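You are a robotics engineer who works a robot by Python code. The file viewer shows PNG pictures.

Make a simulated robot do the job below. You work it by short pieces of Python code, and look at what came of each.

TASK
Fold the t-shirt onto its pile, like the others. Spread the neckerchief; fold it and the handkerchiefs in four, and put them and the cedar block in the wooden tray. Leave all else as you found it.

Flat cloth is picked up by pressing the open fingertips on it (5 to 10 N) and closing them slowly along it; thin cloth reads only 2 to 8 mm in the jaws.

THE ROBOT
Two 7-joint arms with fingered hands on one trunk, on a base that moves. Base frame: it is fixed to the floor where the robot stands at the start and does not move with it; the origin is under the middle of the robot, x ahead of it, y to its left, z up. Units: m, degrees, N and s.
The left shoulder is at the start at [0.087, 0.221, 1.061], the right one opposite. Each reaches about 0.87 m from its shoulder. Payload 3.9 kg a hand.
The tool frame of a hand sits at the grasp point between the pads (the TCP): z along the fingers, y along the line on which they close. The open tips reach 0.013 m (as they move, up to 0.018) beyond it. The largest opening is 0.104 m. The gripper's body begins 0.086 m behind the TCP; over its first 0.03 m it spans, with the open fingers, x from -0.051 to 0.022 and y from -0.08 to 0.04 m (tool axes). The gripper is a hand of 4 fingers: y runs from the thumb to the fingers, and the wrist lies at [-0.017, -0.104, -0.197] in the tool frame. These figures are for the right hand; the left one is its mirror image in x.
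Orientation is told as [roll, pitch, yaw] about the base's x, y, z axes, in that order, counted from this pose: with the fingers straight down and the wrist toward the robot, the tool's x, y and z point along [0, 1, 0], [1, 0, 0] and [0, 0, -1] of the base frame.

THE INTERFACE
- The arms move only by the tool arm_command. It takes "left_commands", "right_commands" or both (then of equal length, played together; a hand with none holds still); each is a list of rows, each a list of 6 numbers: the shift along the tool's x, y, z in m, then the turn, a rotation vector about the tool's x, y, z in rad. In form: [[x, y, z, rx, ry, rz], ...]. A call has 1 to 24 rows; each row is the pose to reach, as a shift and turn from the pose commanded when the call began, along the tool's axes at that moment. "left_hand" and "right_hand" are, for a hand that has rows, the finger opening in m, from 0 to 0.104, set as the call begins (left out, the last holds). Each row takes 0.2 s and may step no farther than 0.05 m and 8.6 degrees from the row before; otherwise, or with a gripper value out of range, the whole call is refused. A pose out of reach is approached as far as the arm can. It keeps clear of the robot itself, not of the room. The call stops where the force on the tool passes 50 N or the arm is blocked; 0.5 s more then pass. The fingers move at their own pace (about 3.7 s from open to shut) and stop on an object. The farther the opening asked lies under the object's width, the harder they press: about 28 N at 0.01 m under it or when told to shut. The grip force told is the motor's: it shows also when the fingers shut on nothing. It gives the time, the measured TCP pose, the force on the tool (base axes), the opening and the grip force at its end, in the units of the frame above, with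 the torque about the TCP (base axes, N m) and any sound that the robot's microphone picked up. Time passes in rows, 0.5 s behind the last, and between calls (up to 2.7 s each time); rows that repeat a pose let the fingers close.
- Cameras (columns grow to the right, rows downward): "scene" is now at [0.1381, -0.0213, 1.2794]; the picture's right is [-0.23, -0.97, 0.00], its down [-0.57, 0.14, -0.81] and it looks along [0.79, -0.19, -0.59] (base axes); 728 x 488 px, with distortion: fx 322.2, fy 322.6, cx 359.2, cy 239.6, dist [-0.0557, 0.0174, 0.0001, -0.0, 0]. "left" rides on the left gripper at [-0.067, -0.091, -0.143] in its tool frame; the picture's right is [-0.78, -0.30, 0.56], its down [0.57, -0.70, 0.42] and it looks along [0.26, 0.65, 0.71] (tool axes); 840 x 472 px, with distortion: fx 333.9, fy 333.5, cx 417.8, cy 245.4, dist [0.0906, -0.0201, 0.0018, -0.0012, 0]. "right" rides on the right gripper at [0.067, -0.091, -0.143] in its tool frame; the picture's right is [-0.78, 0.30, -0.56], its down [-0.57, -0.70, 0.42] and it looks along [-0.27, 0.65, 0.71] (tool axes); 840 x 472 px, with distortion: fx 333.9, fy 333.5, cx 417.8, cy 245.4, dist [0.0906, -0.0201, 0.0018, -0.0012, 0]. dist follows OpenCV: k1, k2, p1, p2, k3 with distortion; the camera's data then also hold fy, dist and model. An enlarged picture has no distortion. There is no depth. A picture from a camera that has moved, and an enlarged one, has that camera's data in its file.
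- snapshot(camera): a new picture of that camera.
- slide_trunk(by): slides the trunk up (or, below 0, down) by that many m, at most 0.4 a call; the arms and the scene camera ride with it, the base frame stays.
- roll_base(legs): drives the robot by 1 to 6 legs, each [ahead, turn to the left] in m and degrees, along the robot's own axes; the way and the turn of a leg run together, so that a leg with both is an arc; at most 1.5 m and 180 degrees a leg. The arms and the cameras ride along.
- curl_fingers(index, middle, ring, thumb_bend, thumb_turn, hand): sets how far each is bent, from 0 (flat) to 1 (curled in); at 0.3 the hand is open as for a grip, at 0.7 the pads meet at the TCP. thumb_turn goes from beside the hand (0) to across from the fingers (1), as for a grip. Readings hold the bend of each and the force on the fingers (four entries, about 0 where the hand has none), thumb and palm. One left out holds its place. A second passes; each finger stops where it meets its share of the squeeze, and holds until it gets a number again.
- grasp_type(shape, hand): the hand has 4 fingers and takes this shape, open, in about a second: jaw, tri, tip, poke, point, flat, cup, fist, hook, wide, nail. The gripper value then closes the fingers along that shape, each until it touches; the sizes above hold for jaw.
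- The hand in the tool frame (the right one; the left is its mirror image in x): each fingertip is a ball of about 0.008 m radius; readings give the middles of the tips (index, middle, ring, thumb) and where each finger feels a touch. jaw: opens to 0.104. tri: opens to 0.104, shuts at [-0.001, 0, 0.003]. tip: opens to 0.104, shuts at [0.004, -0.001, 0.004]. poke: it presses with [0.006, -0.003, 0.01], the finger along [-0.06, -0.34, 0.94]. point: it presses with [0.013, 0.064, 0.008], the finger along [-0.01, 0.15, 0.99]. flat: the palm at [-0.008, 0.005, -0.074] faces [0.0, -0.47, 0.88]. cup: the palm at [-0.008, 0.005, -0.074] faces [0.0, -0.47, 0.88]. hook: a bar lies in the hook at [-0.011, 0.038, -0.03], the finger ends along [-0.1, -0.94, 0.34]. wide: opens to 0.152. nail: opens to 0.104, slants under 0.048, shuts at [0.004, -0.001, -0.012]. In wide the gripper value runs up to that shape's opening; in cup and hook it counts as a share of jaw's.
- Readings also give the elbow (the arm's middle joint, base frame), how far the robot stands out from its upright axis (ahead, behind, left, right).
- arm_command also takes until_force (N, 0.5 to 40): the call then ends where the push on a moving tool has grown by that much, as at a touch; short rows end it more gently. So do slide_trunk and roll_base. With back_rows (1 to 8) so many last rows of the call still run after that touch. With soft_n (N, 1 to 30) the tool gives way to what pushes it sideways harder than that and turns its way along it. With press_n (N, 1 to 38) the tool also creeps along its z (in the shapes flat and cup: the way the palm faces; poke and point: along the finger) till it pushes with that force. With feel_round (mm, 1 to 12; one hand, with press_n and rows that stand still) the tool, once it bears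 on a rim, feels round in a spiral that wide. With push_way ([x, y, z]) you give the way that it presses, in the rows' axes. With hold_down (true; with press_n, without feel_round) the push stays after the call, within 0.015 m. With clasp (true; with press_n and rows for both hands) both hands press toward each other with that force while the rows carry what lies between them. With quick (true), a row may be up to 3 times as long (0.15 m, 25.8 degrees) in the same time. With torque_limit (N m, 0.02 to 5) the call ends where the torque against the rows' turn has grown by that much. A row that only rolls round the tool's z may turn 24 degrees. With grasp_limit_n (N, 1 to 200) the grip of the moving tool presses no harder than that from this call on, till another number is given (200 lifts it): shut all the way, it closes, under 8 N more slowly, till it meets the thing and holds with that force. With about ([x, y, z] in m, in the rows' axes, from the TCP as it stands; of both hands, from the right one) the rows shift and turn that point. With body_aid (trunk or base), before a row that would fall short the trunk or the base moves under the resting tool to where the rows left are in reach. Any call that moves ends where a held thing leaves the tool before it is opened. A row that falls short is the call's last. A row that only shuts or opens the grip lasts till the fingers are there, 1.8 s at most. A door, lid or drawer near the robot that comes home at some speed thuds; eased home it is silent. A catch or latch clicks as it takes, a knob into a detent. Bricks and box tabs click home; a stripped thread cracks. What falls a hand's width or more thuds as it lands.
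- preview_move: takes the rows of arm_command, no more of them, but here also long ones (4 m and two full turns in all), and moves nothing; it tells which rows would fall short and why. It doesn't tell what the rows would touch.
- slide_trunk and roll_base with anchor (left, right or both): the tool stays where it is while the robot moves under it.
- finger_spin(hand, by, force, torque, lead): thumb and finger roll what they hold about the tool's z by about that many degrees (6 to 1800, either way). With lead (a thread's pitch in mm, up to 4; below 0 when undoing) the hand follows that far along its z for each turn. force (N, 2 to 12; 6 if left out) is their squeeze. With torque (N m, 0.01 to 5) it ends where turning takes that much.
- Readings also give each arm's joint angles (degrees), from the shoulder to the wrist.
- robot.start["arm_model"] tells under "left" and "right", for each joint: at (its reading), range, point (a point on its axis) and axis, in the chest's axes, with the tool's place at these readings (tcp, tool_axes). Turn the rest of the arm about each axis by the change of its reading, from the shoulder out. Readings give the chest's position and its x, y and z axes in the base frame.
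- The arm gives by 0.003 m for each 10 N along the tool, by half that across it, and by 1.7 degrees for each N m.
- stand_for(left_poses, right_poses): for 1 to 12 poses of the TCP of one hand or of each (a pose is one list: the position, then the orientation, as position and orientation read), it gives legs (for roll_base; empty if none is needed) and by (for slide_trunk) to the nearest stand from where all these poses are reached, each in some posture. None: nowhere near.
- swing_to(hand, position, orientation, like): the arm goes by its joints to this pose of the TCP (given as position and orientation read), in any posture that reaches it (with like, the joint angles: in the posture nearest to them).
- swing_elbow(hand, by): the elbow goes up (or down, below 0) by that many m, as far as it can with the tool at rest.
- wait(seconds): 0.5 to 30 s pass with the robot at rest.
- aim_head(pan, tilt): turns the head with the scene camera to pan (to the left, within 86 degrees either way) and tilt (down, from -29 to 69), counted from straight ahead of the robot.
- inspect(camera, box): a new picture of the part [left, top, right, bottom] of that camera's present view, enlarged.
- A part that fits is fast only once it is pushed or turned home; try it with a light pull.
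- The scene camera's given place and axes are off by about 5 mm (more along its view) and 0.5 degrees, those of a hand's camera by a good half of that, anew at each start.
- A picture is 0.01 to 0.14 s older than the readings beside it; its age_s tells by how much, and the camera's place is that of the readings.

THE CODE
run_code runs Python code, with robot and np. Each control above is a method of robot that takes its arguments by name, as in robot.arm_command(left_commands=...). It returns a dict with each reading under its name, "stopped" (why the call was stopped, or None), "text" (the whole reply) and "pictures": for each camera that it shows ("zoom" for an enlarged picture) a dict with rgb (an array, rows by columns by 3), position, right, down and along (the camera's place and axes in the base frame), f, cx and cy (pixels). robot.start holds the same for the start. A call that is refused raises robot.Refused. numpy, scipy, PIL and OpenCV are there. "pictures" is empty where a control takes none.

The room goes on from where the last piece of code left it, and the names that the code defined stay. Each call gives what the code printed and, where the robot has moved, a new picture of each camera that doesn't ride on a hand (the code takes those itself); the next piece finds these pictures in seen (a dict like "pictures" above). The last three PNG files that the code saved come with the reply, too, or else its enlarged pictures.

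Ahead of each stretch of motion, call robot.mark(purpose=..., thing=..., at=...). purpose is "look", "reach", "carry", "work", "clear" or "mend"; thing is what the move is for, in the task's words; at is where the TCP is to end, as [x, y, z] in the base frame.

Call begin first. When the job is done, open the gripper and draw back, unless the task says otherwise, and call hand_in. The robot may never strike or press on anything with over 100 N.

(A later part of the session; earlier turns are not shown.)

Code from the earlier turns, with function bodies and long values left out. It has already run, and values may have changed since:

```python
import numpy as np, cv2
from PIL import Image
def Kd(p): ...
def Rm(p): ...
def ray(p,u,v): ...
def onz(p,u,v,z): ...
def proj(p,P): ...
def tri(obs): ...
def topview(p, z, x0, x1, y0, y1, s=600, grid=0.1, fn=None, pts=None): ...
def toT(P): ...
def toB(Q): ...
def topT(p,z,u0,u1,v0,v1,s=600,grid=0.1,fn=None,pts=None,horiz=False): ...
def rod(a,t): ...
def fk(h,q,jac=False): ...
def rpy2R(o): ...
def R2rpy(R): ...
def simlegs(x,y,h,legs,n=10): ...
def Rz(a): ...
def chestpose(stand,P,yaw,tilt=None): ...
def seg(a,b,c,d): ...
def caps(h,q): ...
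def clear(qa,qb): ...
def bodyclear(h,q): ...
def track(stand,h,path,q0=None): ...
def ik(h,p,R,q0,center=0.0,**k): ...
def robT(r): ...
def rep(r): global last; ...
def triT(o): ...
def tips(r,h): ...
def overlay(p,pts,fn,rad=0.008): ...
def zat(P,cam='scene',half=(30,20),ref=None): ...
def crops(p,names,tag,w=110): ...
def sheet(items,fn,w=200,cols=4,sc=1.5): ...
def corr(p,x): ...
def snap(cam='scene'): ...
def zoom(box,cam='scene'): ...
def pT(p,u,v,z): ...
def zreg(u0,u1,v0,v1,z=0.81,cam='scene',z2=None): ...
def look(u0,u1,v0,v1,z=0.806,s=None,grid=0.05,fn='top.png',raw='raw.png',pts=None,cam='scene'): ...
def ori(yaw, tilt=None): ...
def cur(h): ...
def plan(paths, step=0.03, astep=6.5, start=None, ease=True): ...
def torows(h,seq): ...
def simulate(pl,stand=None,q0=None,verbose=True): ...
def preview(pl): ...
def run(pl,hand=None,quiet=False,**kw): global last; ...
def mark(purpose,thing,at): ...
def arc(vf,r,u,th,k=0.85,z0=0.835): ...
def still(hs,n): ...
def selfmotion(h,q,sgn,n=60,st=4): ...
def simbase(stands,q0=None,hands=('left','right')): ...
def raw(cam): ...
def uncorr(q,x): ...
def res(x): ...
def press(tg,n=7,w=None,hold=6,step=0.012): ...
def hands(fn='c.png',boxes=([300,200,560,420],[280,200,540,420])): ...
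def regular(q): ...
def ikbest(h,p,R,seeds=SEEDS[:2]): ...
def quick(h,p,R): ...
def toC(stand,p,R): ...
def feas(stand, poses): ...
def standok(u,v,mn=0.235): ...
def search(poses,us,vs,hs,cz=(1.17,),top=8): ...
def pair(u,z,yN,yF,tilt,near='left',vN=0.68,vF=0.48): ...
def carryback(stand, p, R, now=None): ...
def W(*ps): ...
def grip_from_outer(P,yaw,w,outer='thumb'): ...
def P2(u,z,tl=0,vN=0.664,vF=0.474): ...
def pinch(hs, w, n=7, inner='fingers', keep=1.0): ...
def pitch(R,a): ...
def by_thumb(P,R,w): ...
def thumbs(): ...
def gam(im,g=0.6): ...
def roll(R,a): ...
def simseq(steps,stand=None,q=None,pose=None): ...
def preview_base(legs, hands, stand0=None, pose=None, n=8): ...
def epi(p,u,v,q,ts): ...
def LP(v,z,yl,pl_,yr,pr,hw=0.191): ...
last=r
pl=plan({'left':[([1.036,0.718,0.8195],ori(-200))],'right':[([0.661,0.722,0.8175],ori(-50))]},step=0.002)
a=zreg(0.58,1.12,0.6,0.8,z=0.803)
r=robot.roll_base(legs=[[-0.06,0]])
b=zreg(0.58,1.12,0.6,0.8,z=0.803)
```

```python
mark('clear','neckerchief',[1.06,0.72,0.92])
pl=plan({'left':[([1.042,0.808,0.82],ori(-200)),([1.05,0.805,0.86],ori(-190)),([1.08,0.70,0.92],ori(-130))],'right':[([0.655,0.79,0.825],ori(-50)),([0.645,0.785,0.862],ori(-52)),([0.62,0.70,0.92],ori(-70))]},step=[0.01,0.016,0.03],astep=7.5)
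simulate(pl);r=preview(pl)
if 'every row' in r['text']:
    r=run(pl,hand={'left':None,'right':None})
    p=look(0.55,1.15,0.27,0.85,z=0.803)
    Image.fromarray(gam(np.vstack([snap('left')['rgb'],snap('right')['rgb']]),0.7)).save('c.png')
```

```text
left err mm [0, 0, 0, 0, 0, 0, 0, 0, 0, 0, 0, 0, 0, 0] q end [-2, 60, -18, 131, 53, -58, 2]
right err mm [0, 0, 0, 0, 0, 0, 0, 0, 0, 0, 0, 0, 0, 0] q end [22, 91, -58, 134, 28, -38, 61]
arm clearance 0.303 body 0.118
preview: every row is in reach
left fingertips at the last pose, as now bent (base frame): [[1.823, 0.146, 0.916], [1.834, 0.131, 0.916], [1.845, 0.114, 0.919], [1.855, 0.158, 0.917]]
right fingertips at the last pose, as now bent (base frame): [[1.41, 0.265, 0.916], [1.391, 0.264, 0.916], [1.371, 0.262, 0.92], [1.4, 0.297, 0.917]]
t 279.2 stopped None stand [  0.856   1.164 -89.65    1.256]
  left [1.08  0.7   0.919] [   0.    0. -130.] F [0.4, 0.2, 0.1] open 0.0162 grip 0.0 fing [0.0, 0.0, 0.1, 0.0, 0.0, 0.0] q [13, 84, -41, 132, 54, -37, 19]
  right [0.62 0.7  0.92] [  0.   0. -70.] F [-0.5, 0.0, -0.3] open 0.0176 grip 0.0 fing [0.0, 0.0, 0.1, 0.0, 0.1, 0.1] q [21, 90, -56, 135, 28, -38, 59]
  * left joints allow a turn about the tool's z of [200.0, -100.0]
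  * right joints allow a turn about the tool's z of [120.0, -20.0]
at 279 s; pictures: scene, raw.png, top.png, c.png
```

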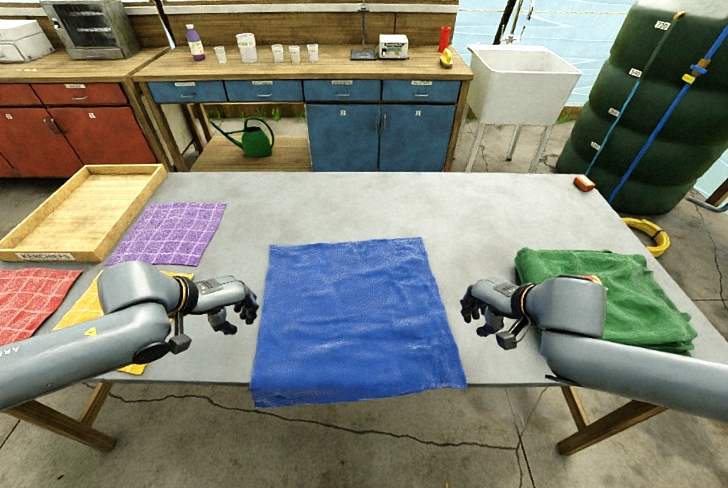

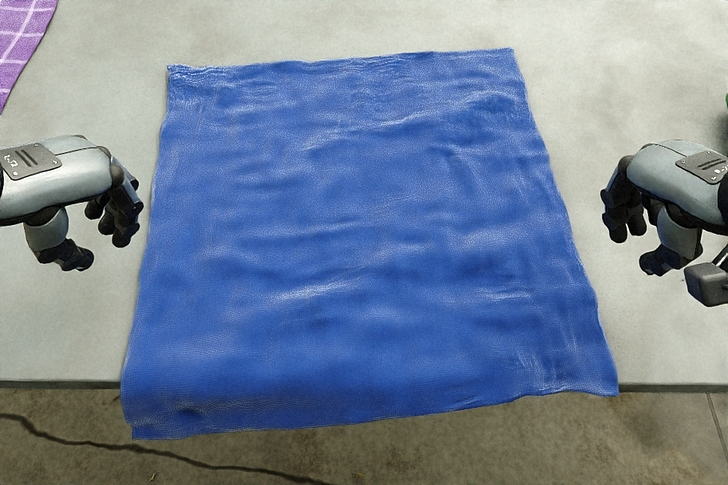

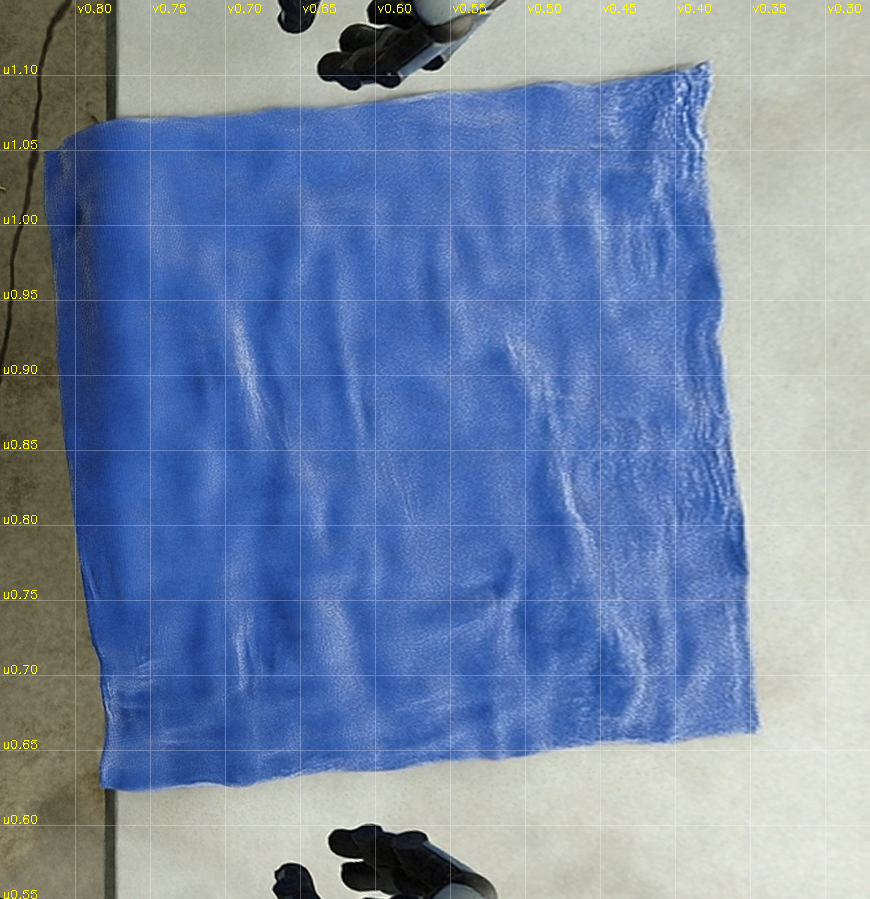

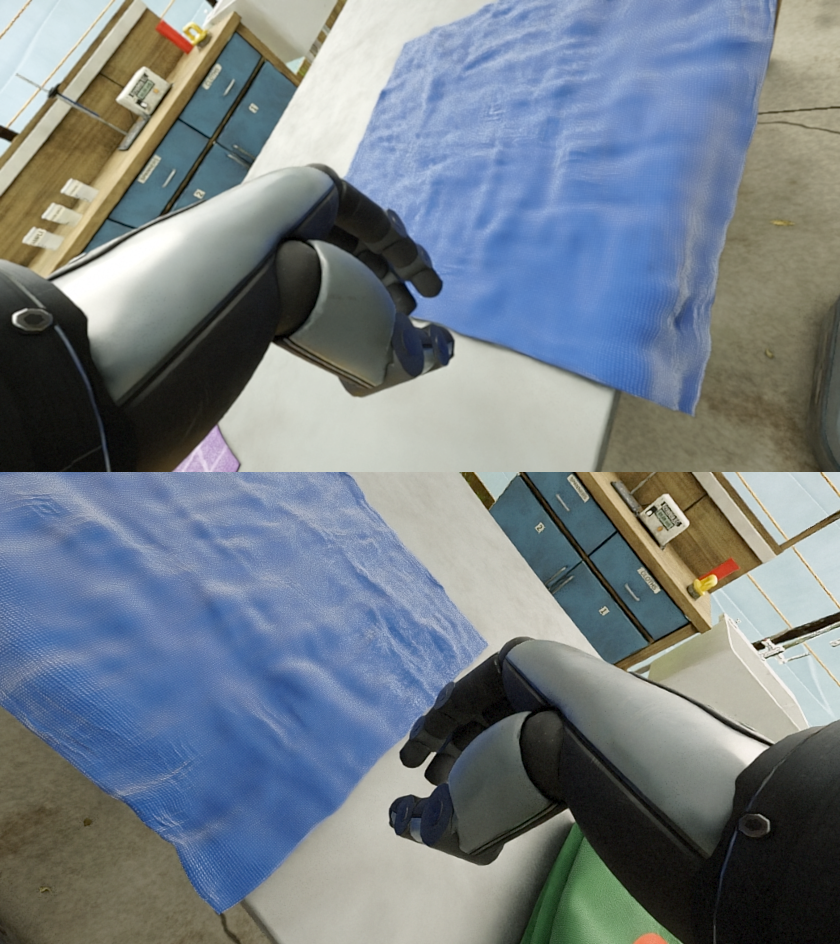

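```python
Lc=snap('left');Rc=snap('right')
cNL=triT([(p,133,438),(Lc,694,414)]);print(cNL)
print('NR',triT([(p,619,397),(Rc,221,913-472)]),'FR',triT([(p,513,48),(Lc,404,43),(Rc,486,645-472)]),'FL',pT(p,166,65,0.804))
print('left edge at table edge',pT(Lc,622,391,0.802),pT(p,122,381,0.802))
```

```text
(array([1.063, 0.805, 0.754]), [0.0001, 0.0001])
NR (array([0.626, 0.78 , 0.796]), [0.0034, 0.0034]) FR (array([0.661, 0.341, 0.802]), [0.0026, 0.0033, 0.0008]) FL [1.10959905 0.37910329 0.804     ]
left edge at table edge [1.07040733 0.77395295 0.802     ] [1.06939425 0.77238722 0.802     ]
at 279 s; pictures: none, as the robot has not moved
```

```python
mark('reach','neckerchief',[1.057,0.605,0.814])
RM=ori(-84.5)
pl=plan({'left':[([1.06,0.625,0.87],ori(-92)),([1.057,0.605,0.832],RM)],'right':[([0.662,0.59,0.87],ori(-82)),([0.671,0.566,0.83],RM)]},step=[0.02,0.012],astep=6);simulate(pl)
r=run(pl,hand=0.055)
L=snap('left');R=snap('right')
a=topT(L,0.803,0.93,1.15,0.33,0.83,s=1500,grid=0.05,pts=toT(tips(r,'left')));b=topT(R,0.803,0.58,0.80,0.33,0.83,s=1500,grid=0.05,pts=toT(tips(r,'right')))
Image.fromarray(np.vstack([a,b])).save('top.png')
```

```text
left err mm [0, 0, 0, 0, 0, 0, 0, 0, 0, 0, 0] q end [20, 49, -50, 106, 12, -62, 67]
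right err mm [0, 0, 0, 0, 0, 0, 0, 0, 0, 0, 0] q end [28, 49, -54, 99, 21, -53, 57]
arm clearance 0.204 body 0.195
t 281.8 stopped None stand [  0.856   1.164 -89.65    1.256]
  left [1.056 0.605 0.832] [ -0.   0. -85.] F [0.4, 0.1, -0.1] open 0.0526 grip 0.0 fing [0.1, 0.1, 0.0, 0.0, 0.0, 0.0] q [18, 47, -47, 106, 12, -63, 64]
  right [0.671 0.565 0.83 ] [  0.   0. -85.] F [-0.5, 0.1, -0.2] open 0.054 grip 0.1 fing [0.0, 0.0, 0.0, 0.1, 0.0, 0.0] q [34, 54, -63, 100, 22, -50, 64]
  * left joints allow a turn about the tool's z of [220.0, -120.0]
  * right joints allow a turn about the tool's z of [150.0, -40.0]
at 282 s; pictures: scene, top.png
```

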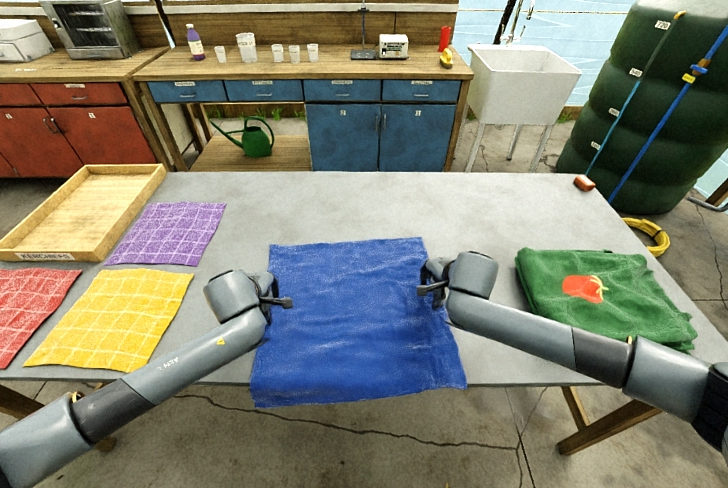

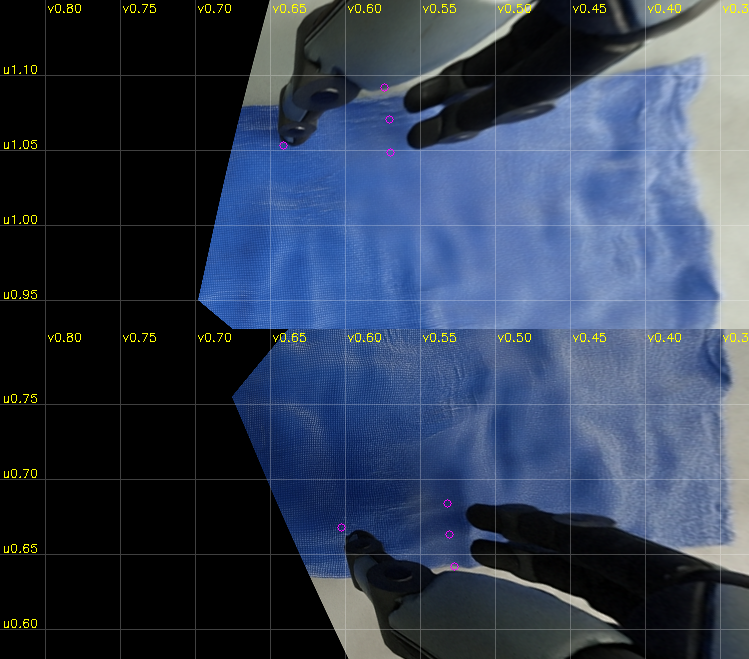

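```python
def down(tg,n=7,hold=5):
    pl=plan({h:[(p,R)] for h,(p,R) in tg.items()},step=0.006)
    for h in pl: pl[h]+=[pl[h][-1]]*hold
    r=run(pl,press_n=n)
    return all(r[h+'_wrist_force'][2]>3.5 for h in tg)
def gaps():
    for h in('left','right'): t=np.array(last[h+'_fingertips']);print('   gap',h,round((t[0,1]+t[1,1])/2-t[3,1],4),last[h+'_grasp_force'])
ok=down({'left':([1.058,0.604,0.818],RM),'right':([0.669,0.563,0.816],RM)})
if ok:
    mark('work','neckerchief',[1.058,0.604,0.87])
    r=pinch(['left','right'],0.055,inner=None)
    hands('b.png')
    r=run(plan({'left':[([1.057,0.604,0.87],RM)],'right':[([0.67,0.564,0.868],RM)]},step=0.014));gaps()
    hands('c.png')
```

```text
t 283.6 stopped None stand [  0.856   1.164 -89.65    1.255]
  left [1.058 0.604 0.814] [ -0.  -0. -84.] F [-0.8, 0.2, 6.8] open 0.0544 grip 0.1 fing [0.0, 0.0, 0.0, 0.0, 0.0, 0.1] q [17, 45, -48, 103, 10, -60, 65]
  right [0.67  0.563 0.812] [  0.  -0. -85.] F [-0.5, -0.5, 7.6] open 0.0562 grip 0.1 fing [0.0, 0.1, 0.1, 0.1, 0.0, 0.0] q [33, 52, -63, 96, 21, -48, 64]
  * left_mean force [-0.35, -0.07, 8.41]
  * right_mean force [-0.97, -0.14, 8.07]
  * left joints allow a turn about the tool's z of [220.0, -150.0]
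  * right joints allow a turn about the tool's z of [140.0, -40.0]
t 288.9 stopped None stand [  0.856   1.164 -89.65    1.256]
  left [1.057 0.604 0.815] [ -0.  -1. -84.] F [-0.6, 0.5, 7.6] open 0.0 grip 28.3 fing [0.1, 0.0, 0.0, 0.0, 0.1, 0.1] q [17, 45, -48, 103, 9, -60, 65]
  right [0.67  0.563 0.812] [  0.  -0. -85.] F [-0.1, 0.2, 6.8] open 0.0 grip 27.5 fing [0.1, 0.0, 0.1, 0.1, 0.1, 0.1] q [33, 52, -63, 96, 20, -48, 64]
  * left_mean force [-0.68, -0.05, 7.0]
  * right_mean force [-0.07, 0.55, 6.95]
  * left joints allow a turn about the tool's z of [220.0, -150.0]
  * right joints allow a turn about the tool's z of [140.0, -40.0]
   gap left 0.0145
   gap right 0.013
t 290.3 stopped None stand [  0.856   1.164 -89.65    1.255]
  left [1.058 0.604 0.866] [ -0.   0. -85.] F [0.0, 0.0, 0.1] open 0.0 grip 28.1 fing [0.0, 0.0, 0.0, 0.0, 0.0, 0.0] q [19, 49, -44, 111, 15, -67, 62]
  right [0.669 0.564 0.863] [ -0.   0. -85.] F [-0.1, -0.1, -0.7] open 0.0 grip 28.2 fing [0.0, 0.0, 0.1, 0.0, 0.0, 0.0] q [35, 56, -60, 104, 26, -54, 62]
  * left joints allow a turn about the tool's z of [220.0, -100.0]
  * right joints allow a turn about the tool's z of [130.0, -140.0]
   gap left 0.0145 28.1
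   gap right 0.013 28.2
at 290 s; pictures: scene, b.png, c.png
```

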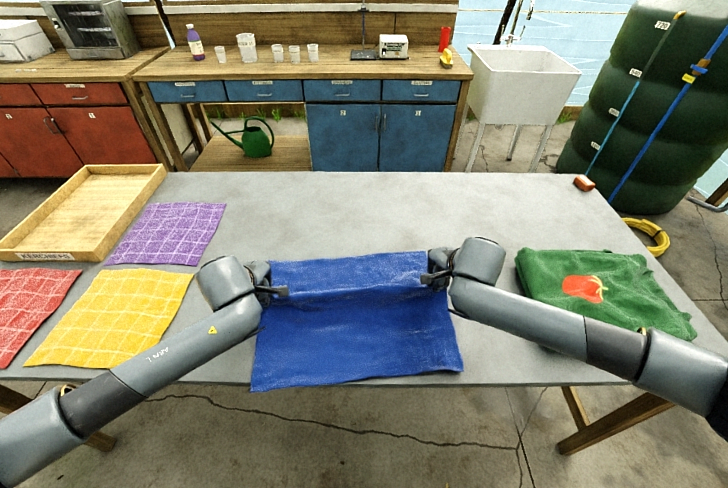

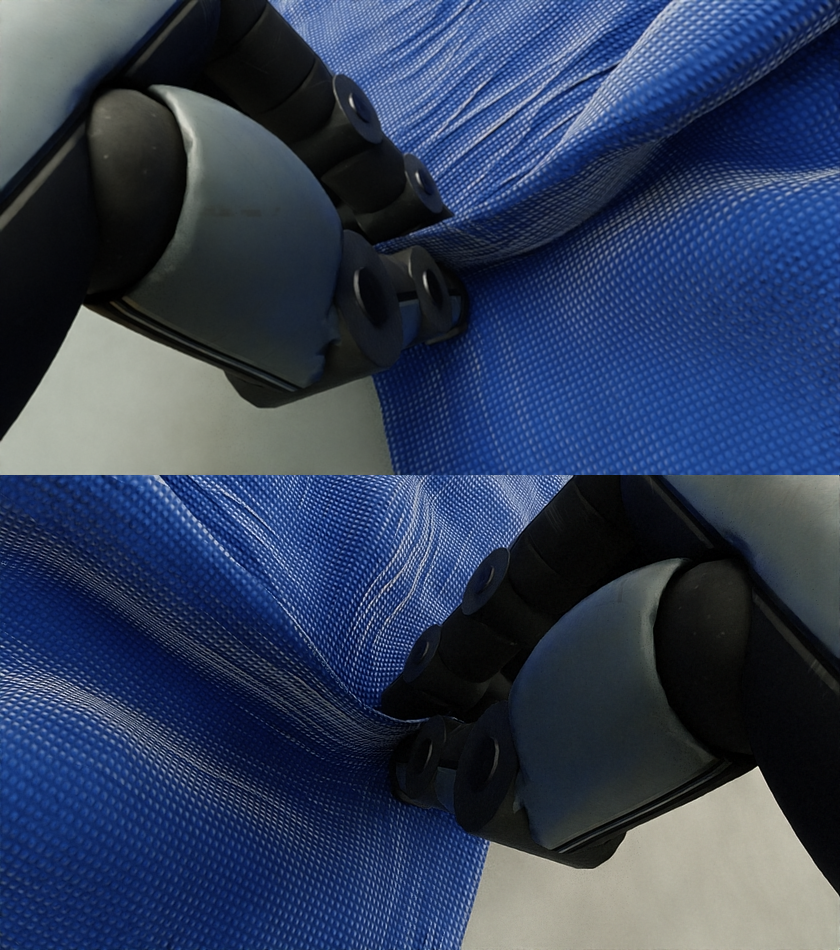

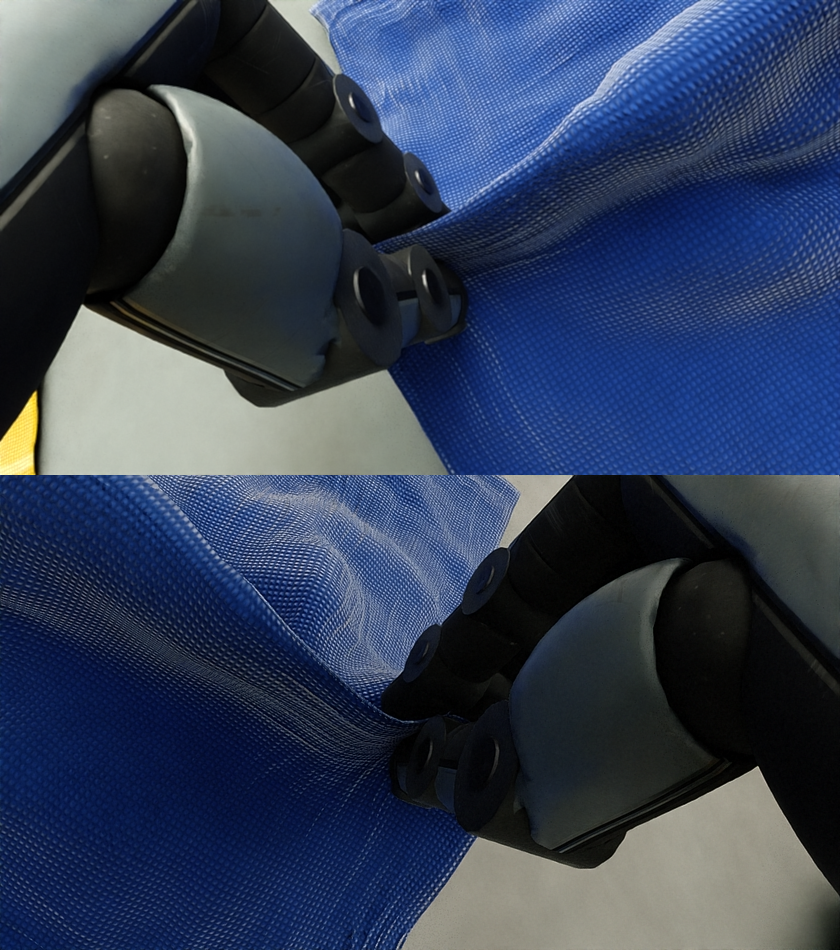

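```python
print(robT(last))
for h in ('left','right'):
    print(h, cur(h))
print(gaps())
p=snap('scene')
from PIL import Image
Image.fromarray(p['rgb']).save('raw.png')
```

```text
[  0.85561181   1.1641638  -89.65         1.2554    ]
left (array([1.05775868, 0.60410208, 0.8657    ]), array([[ 0.99580493,  0.09150036, -0.0004791 ],
       [ 0.09150162, -0.99579128,  0.005214  ],
       [ 0.        , -0.00523596, -0.99998629]]))
right (array([0.66888509, 0.56420759, 0.8633    ]), array([[ 0.99564371,  0.09323892, -0.00032547],
       [ 0.09323949, -0.99563764,  0.00347545],
       [ 0.        , -0.00349065, -0.99999391]]))
   gap left 0.0145 28.1
   gap right 0.013 28.2
None
at 290 s; pictures: raw.png
```

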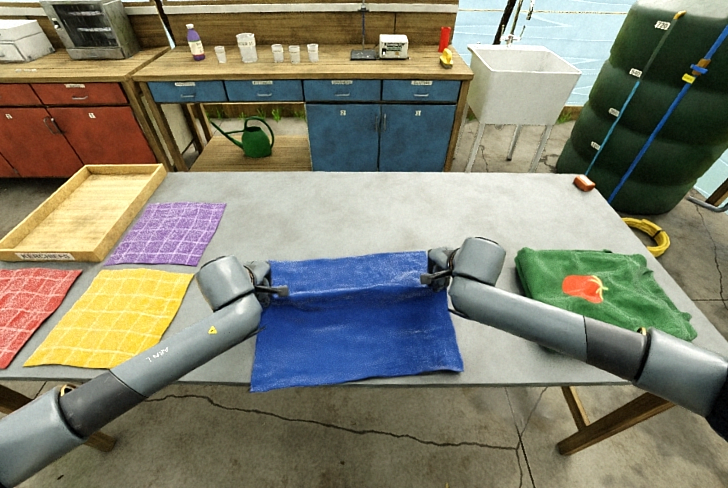

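```python
p=look(0.55,1.2,0.25,0.85,z=0.803)
print(RM)
print(last['left_joint angles'],last['right_joint angles'])
print(last['left_wrist_force'],last['right_wrist_force'])
```

```text
[[ 0.9953962   0.09584575  0.        ]
 [ 0.09584575 -0.9953962   0.        ]
 [ 0.          0.         -1.        ]]
[18.6, 48.6, -44.5, 110.6, 15.0, -67.1, 62.0] [34.7, 56.3, -60.1, 104.1, 26.1, -53.9, 62.0]
[0.0, 0.0, 0.1] [-0.1, -0.1, -0.7]
at 290 s; pictures: raw.png, top.png
```

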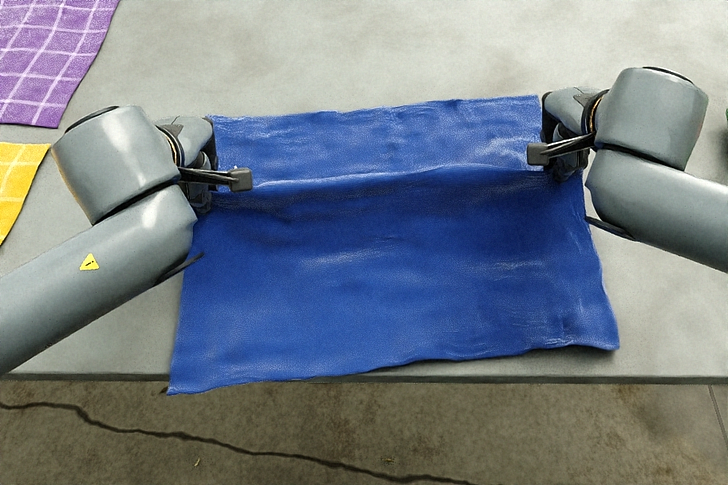

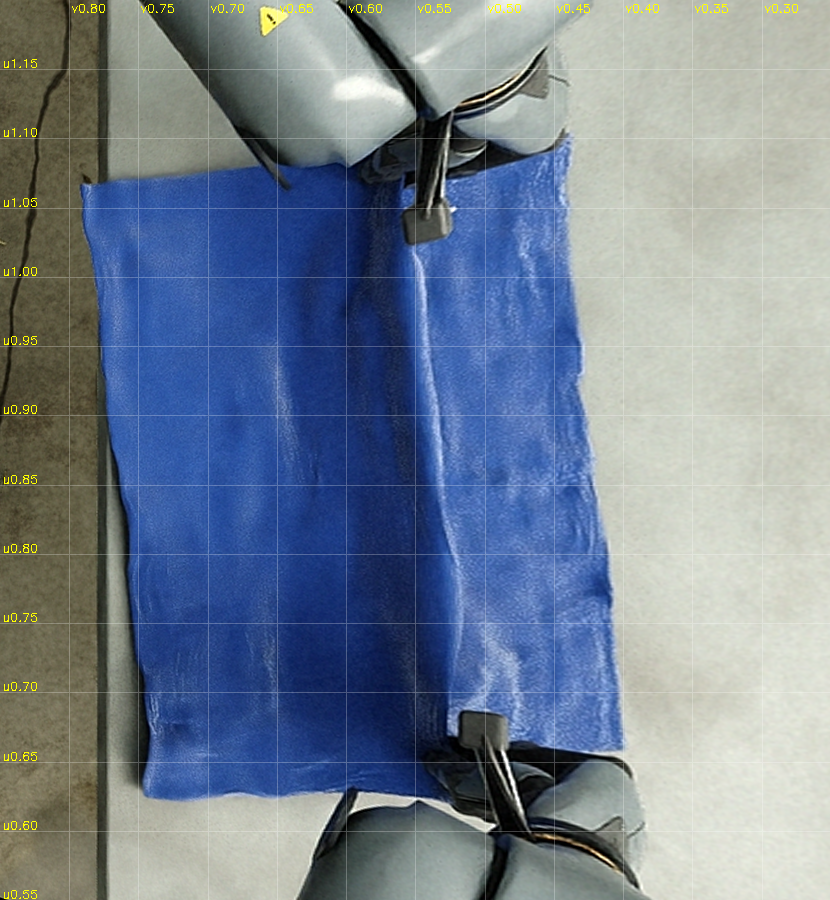

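```python
RS=ori(-90)
uL,uR=1.052,0.660
lift={'left':[((1.057,0.585,0.96),ori(-86.5)),((uL,0.50,1.055),RS)],'right':[((0.667,0.558,0.96),ori(-86.5)),((uR,0.50,1.055),RS)]}
def laypath(u):
    return [((u,0.505,1.025),RS),((u,0.555,0.995),pitch(RS,-5)),((u,0.64,0.91),pitch(RS,-15)),((u,0.70,0.848),pitch(RS,-23)),((u,0.728,0.824),pitch(RS,-25))]
lay={'left':laypath(uL),'right':laypath(uR)}
st=simseq([('arm',lift),('arm',lay)])
pl=plan(lift,step=0.025);simulate(pl);preview(pl)
```

```text
arm stand [  0.86   1.16 -89.65   1.26] err 0.000 clr 0.207 body 0.210 jm 26 q2max [67, 67] [[65, 65, -66, 105, 54, -64, 61], [65, 66, -66, 105, 54, -64, 61]] 
arm stand [  0.86   1.16 -89.65   1.26] err 0.000 clr 0.208 body 0.082 jm 20 q2max [68, 69] [[-16, 50, -44, 115, -50, -42, 93], [-17, 50, -43, 115, -50, -42, 94]] 
left err mm [0, 0, 0, 0, 0, 0, 0, 0, 0] q end [66, 66, -67, 105, 55, -63, 61]
right err mm [0, 0, 0, 0, 0, 0, 0, 0, 0] q end [66, 67, -67, 105, 54, -63, 62]
arm clearance 0.207 body 0.207
preview: every row is in reach
left fingertips at the last pose, as now bent (base frame): [[1.75, -0.035, 1.051], [1.767, -0.042, 1.05], [1.785, -0.044, 1.054], [1.761, -0.023, 1.052]]
right fingertips at the last pose, as now bent (base frame): [[1.389, 0.074, 1.051], [1.371, 0.078, 1.051], [1.354, 0.085, 1.054], [1.383, 0.088, 1.052]]
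at 290 s; pictures: scene
```

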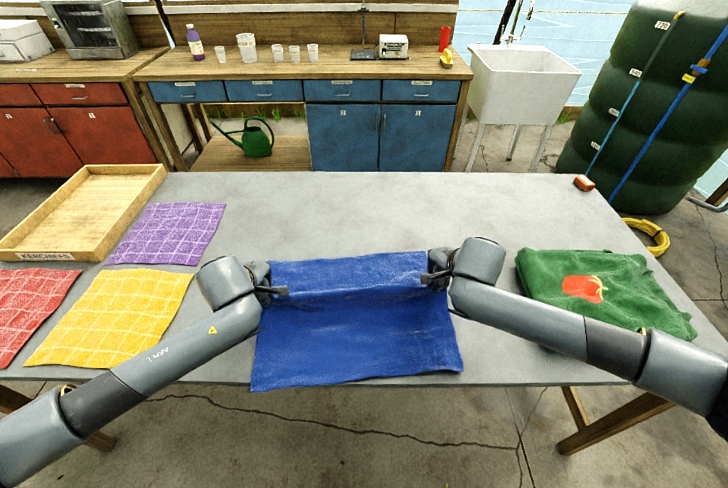

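```python
mark('work','neckerchief',(uL,0.50,1.055))
r=run(pl);gaps()
p=zreg(0.55,1.2,0.40,0.62,0.8,'scene',1.08);Image.fromarray(p['rgb']).save('raw.png')
hands('h.png')
```

```text
t 293.1 stopped None stand [  0.856   1.164 -89.65    1.256]
  left [1.052 0.5   1.054] [ -0.   0. -90.] F [0.2, -0.4, -0.6] open 0.0 grip 27.6 fing [0.0, 0.1, 0.0, 0.1, 0.1, 0.1] q [45, 48, -36, 102, 39, -80, 47]
  right [0.66  0.5   1.054] [  0.  -0. -90.] F [-0.1, -0.1, -0.5] open 0.0 grip 27.9 fing [0.0, 0.1, 0.0, 0.1, 0.1, 0.0] q [54, 60, -51, 105, 48, -71, 56]
  * left joints allow a turn about the tool's z of [120.0, -130.0]
  * right joints allow a turn about the tool's z of [130.0, -120.0]
   gap left 0.0145 27.6
   gap right 0.013 27.9
at 295 s; pictures: scene, raw.png, h.png
```

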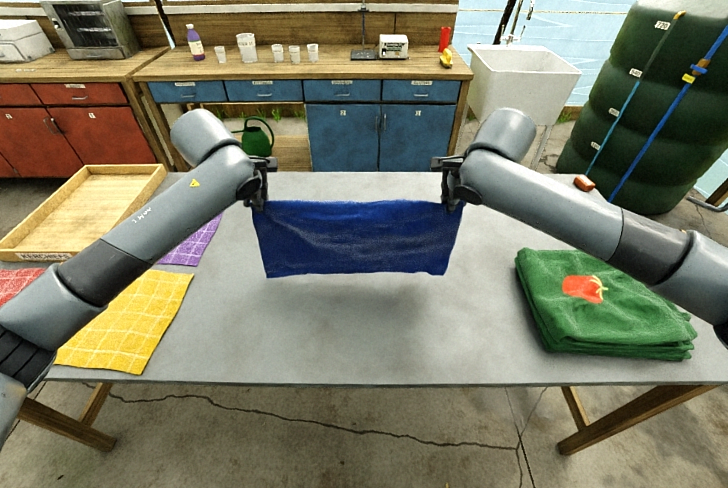

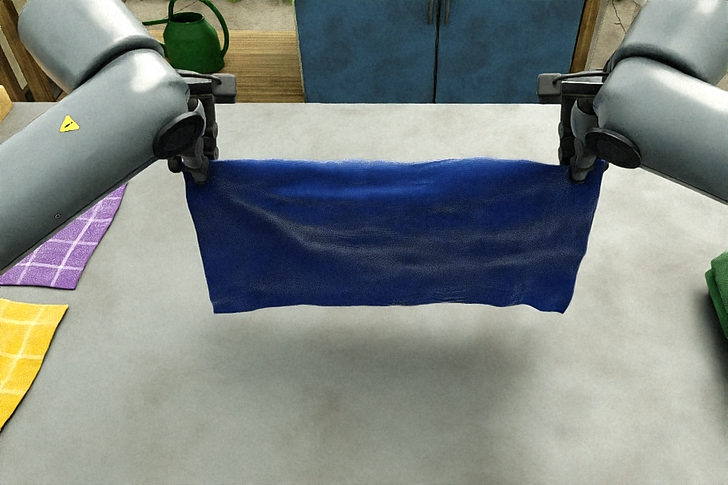

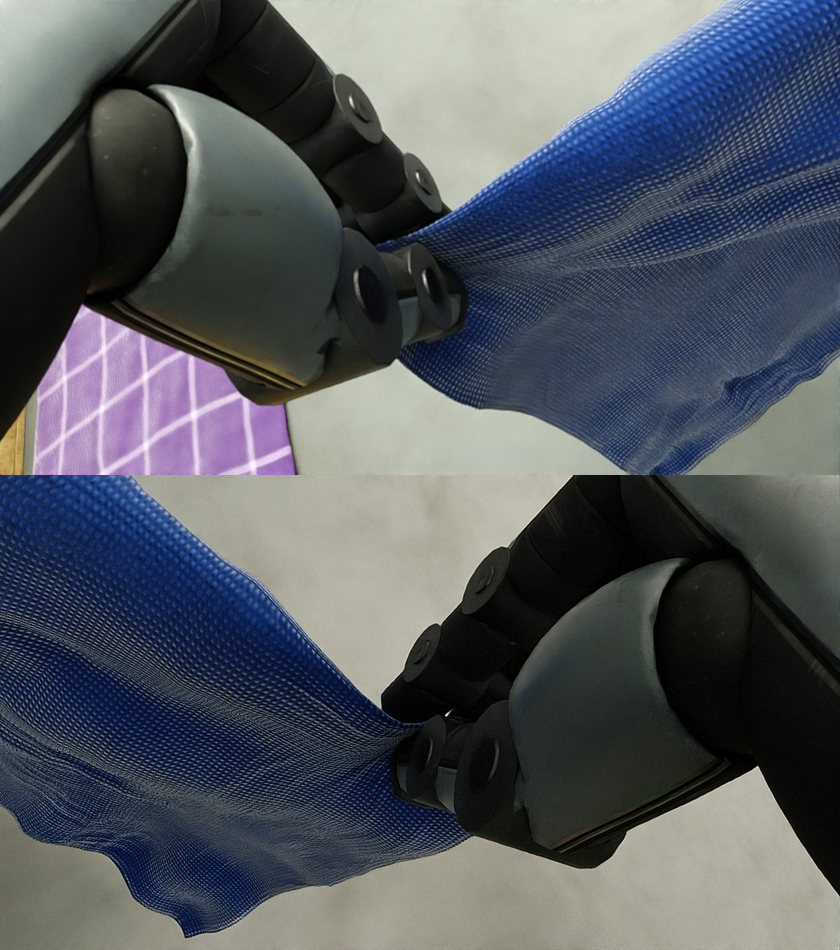

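```python
import inspect as _i
def rayT(p,px,py):
    a=pT(p,px,py,0.8);b=pT(p,px,py,1.0);a=np.r_[a[:2],0.8];b=np.r_[b[:2],1.0];return a,b
def onV(p,px,py,v):
    a,b=rayT(p,px,py);t=(v-a[1])/(b[1]-a[1]);return a+t*(b-a)
def onU(p,px,py,u):
    a,b=rayT(p,px,py);t=(u-a[0])/(b[0]-a[0]);return a+t*(b-a)
for x,y in [(215,313),(300,306),(400,307),(500,306),(563,313),(185,172),(606,162),(400,163)]:
    print((x,y),onV(p,x,y,0.505).round(3))
```

```text
(215, 313) [1.088 0.505 0.807]
(300, 306) [0.974 0.505 0.823]
(400, 307) [0.842 0.505 0.821]
(500, 306) [0.712 0.505 0.824]
(563, 313) [0.627 0.505 0.81 ]
(185, 172) [1.07  0.505 1.048]
(606, 162) [0.629 0.505 1.063]
(400, 163) [0.843 0.505 1.061]
at 295 s; pictures: none, as the robot has not moved
```

```python
def laypath(u):
    return [((u,0.512,1.04),RS),((u,0.565,1.003),pitch(RS,-5)),((u,0.648,0.915),pitch(RS,-15)),((u,0.707,0.850),pitch(RS,-23)),((u,0.735,0.824),pitch(RS,-25))]
lay={'left':laypath(uL),'right':laypath(uR)}
pl=plan(lay,step=[0.015,0.022,0.025,0.022,0.015]);simulate(pl);r=preview(pl)
if 'every row' in r['text']:
    mark('work','neckerchief',(uL,0.735,0.824))
    r=run(pl);gaps()
    p=look(0.55,1.2,0.40,0.85,z=0.805)
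    hands('h.png')
```

```text
left err mm [0, 0, 0, 0, 0, 0, 0, 0, 0, 0, 0, 0, 0, 0, 0, 0] q end [-16, 51, -45, 116, -51, -43, 95]
right err mm [0, 0, 0, 0, 0, 0, 0, 0, 0, 0, 0, 0, 0, 0, 0, 0] q end [-17, 52, -45, 116, -51, -43, 96]
arm clearance 0.208 body 0.08
preview: every row is in reach
left fingertips at the last pose, as now bent (base frame): [[1.819, 0.188, 0.822], [1.836, 0.182, 0.821], [1.854, 0.18, 0.824], [1.829, 0.199, 0.817]]
right fingertips at the last pose, as now bent (base frame): [[1.455, 0.299, 0.822], [1.437, 0.303, 0.823], [1.421, 0.311, 0.825], [1.45, 0.313, 0.818]]
t 298.6 stopped None stand [  0.856   1.164 -89.65    1.257]
  left [1.054 0.735 0.824] [  0. -25. -90.] F [0.2, -0.1, 0.4] open 0.0 grip 27.3 fing [0.1, 0.1, 0.0, 0.0, 0.0, 0.0] q [-20, 47, -40, 116, -51, -40, 90]
  right [0.66  0.736 0.825] [ -0. -25. -90.] F [-0.4, 0.2, 0.0] open 0.0 grip 28.9 fing [0.1, 0.0, 0.0, 0.0, 0.1, 0.0] q [-2, 64, -62, 118, -49, -53, 109]
  * left joints allow a turn about the tool's z of [340.0, -100.0]
  * right joints allow a turn about the tool's z of [140.0, -340.0]
   gap left 0.0142 27.3
   gap right 0.013 28.9
at 299 s; pictures: scene, raw.png, top.png, h.png
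```

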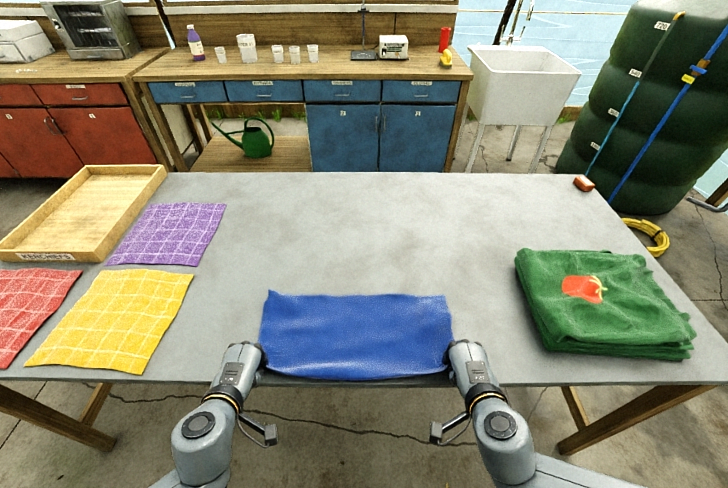

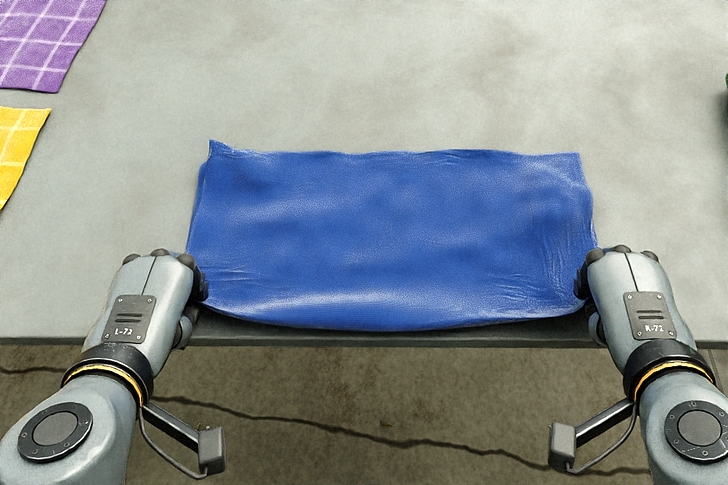

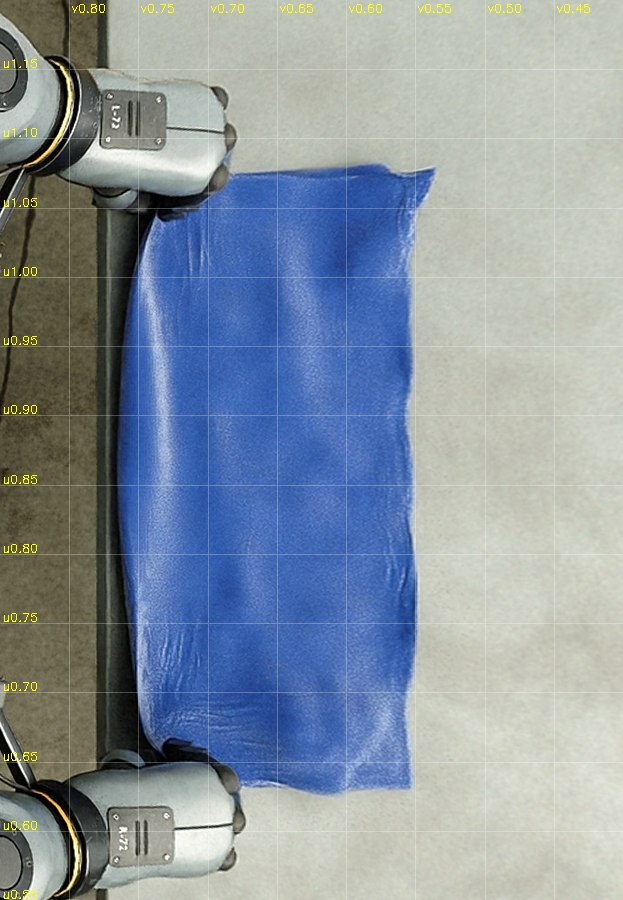

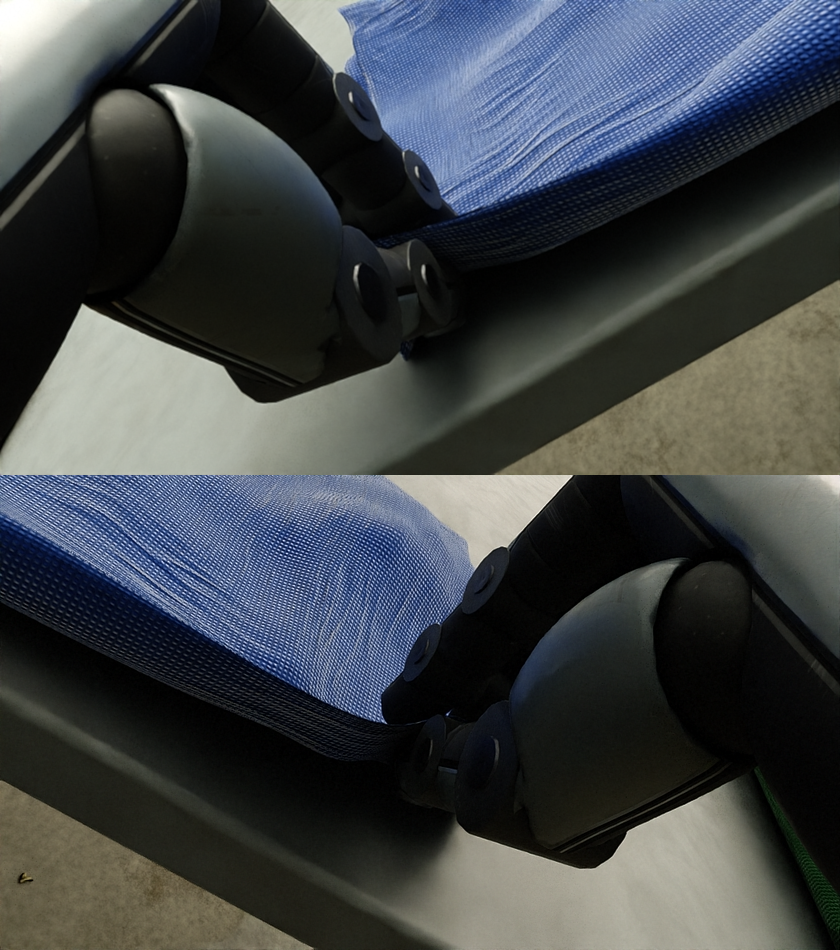

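```python
RL2,RR2=ori(180),ori(0)
um=0.856
def relpath(h,vT,zT=0.86):
    u=cur(h)[0][0];s=1 if h=='left' else -1
    Rf=RL2 if h=='left' else RR2
    return [((u,0.752,0.829),pitch(RS,-22)),((u,0.775,0.850),pitch(RS,-18)),((u-s*0.02,0.765,0.885),pitch(ori(-90-s*15),-10)),((um+s*0.05,vT+(0.765-vT)*0.15,0.895),ori(-90-s*72)),((um,vT,zT),Rf)]
for far in('left','right'):
  for dz in (0,-0.05):
    vs={h:(0.582 if h==far else 0.732) for h in('left','right')}
    print(far,dz)
    steps=[('arm',{h:relpath(h,vs[h]) for h in vs})]
    if dz: steps.append(('base',[[0.0001,0]],('left','right'),dz))
    steps+=[('arm',{'left':[((um,vs['left'],0.815),RL2)],'right':[((um,vs['right'],0.815),RR2)]}),('arm',{'left':[((um,vs['left'],1.06),RL2)],'right':[((um,vs['right'],1.06),RR2)]})]
    simseq(steps)
```

```text
left 0
arm stand [  0.86   1.16 -89.65   1.26] err 0.000 clr 0.055 body 0.067 jm 7 q2max [80, 83] [[52, 31, -58, 78, 87, -59, -48], [38, 47, -63, 116, 69, -52, -25]] 
arm stand [  0.86   1.16 -89.65   1.26] err 0.000 clr 0.055 body 0.181 jm 31 q2max [28, 45] [[50, 26, -57, 70, 85, -58, -54], [34, 43, -63, 110, 66, -51, -29]] 
arm stand [  0.86   1.16 -89.65   1.26] err 0.000 clr 0.055 body 0.185 jm 15 q2max [43, 57] [[69, 43, -55, 92, 100, -69, -34], [55, 58, -50, 129, 90, -65, -13]] 
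left -0.05
arm stand [  0.86   1.16 -89.65   1.26] err 0.000 clr 0.055 body 0.067 jm 7 q2max [80, 83] [[52, 31, -58, 78, 87, -59, -48], [38, 47, -63, 116, 69, -52, -25]] 
base stand [  0.86   1.16 -89.65   1.21] err 0.000 clr 0.055 body 0.189 jm 23 q2max [34, 49] [[55, 35, -57, 84, 89, -62, -43], [39, 49, -58, 121, 72, -58, -22]] [[0.86, 0.58, 0.86], [0.86, 0.73, 0.86]]
arm stand [  0.86   1.16 -89.65   1.21] err 0.000 clr 0.055 body 0.188 jm 25 q2max [33, 48] [[52, 31, -58, 78, 87, -60, -48], [36, 47, -61, 116, 68, -55, -25]] 
arm stand [  0.86   1.16 -89.65   1.21] err 0.000 clr 0.055 body 0.193 jm 15 q2max [45, 60] [[74, 45, -54, 92, 104, -72, -32], [62, 60, -48, 129, 98, -66, -11]] 
right 0
arm stand [  0.86   1.16 -89.65   1.26] err 0.000 clr 0.055 body 0.067 jm 7 q2max [82, 80] [[39, 47, -64, 115, 69, -53, -25], [52, 32, -58, 79, 87, -59, -48]] 
arm stand [  0.86   1.16 -89.65   1.26] err 0.000 clr 0.055 body 0.181 jm 32 q2max [44, 29] [[34, 42, -64, 109, 66, -51, -30], [49, 27, -57, 71, 85, -57, -53]] 
arm stand [  0.86   1.16 -89.65   1.26] err 0.000 clr 0.055 body 0.185 jm 15 q2max [56, 44] [[56, 57, -51, 129, 90, -65, -13], [68, 44, -55, 93, 100, -69, -34]] 
right -0.05
arm stand [  0.86   1.16 -89.65   1.26] err 0.000 clr 0.055 body 0.067 jm 7 q2max [82, 80] [[39, 47, -64, 115, 69, -53, -25], [52, 32, -58, 79, 87, -59, -48]] 
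base stand [  0.86   1.16 -89.65   1.21] err 0.000 clr 0.055 body 0.189 jm 23 q2max [48, 35] [[40, 49, -59, 121, 72, -58, -22], [55, 36, -57, 85, 89, -62, -43]] [[0.86, 0.73, 0.86], [0.86, 0.58, 0.86]]
arm stand [  0.86   1.16 -89.65   1.21] err 0.000 clr 0.055 body 0.189 jm 26 q2max [47, 33] [[37, 46, -61, 116, 69, -55, -25], [52, 32, -57, 79, 87, -59, -47]] 
arm stand [  0.86   1.16 -89.65   1.21] err 0.000 clr 0.055 body 0.194 jm 15 q2max [59, 46] [[63, 59, -48, 129, 98, -66, -11], [73, 46, -54, 92, 104, -72, -32]]
at 299 s; pictures: none, as the robot has not moved
```

```python
vs={'left':0.582,'right':0.732}
pl=plan({h:relpath(h,vs[h]) for h in vs},step=[0.006,0.015,0.03,0.035,0.025],astep=7.5);simulate(pl);r=preview(pl)
if 'every row' in r['text']:
    mark('reach','neckerchief',(um,0.582,0.86))
    for h in pl: pl[h]=[cur(h)]+pl[h]
    r=run(pl,hand=0.055)
    p=look(0.55,1.2,0.40,0.85,z=0.806)
    hands('h.png')
```

```text
left err mm [0, 0, 0, 0, 0, 0, 0, 0, 0, 0, 0, 0, 0, 0, 0, 0, 0, 0] q end [52, 31, -58, 78, 87, -59, -48]
right err mm [0, 0, 0, 0, 0, 0, 0, 0, 0, 0, 0, 0, 0, 0, 0, 0, 0, 0] q end [37, 47, -62, 116, 69, -53, -25]
arm clearance 0.055 body 0.067
preview: every row is in reach
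left fingertips at the last pose, as now bent (base frame): [[1.592, 0.107, 0.858], [1.588, 0.089, 0.858], [1.585, 0.071, 0.861], [1.604, 0.096, 0.859]]
right fingertips at the last pose, as now bent (base frame): [[1.639, 0.25, 0.857], [1.634, 0.232, 0.857], [1.628, 0.215, 0.86], [1.625, 0.244, 0.858]]
t 304.1 stopped None stand [  0.856   1.164 -89.65    1.256]
  left [0.856 0.582 0.862] [   0.   -0. -180.] F [0.2, -0.2, -0.2] open 0.0551 grip 0.0 fing [0.0, 0.0, 0.0, 0.1, 0.1, 0.0] q [60, 35, -70, 79, 98, -51, -48]
  right [0.856 0.733 0.86 ] [-0.  0.  0.] F [-0.4, 0.2, -0.3] open 0.0547 grip 0.0 fing [0.1, 0.0, 0.0, 0.1, 0.0, 0.1] q [71, 54, -98, 117, 78, -26, -14]
  * left joints allow a turn about the tool's z of [50.0, -70.0]
  * right joints allow a turn about the tool's z of [0.0, -70.0]
at 304 s; pictures: scene, raw.png, top.png, h.png
```

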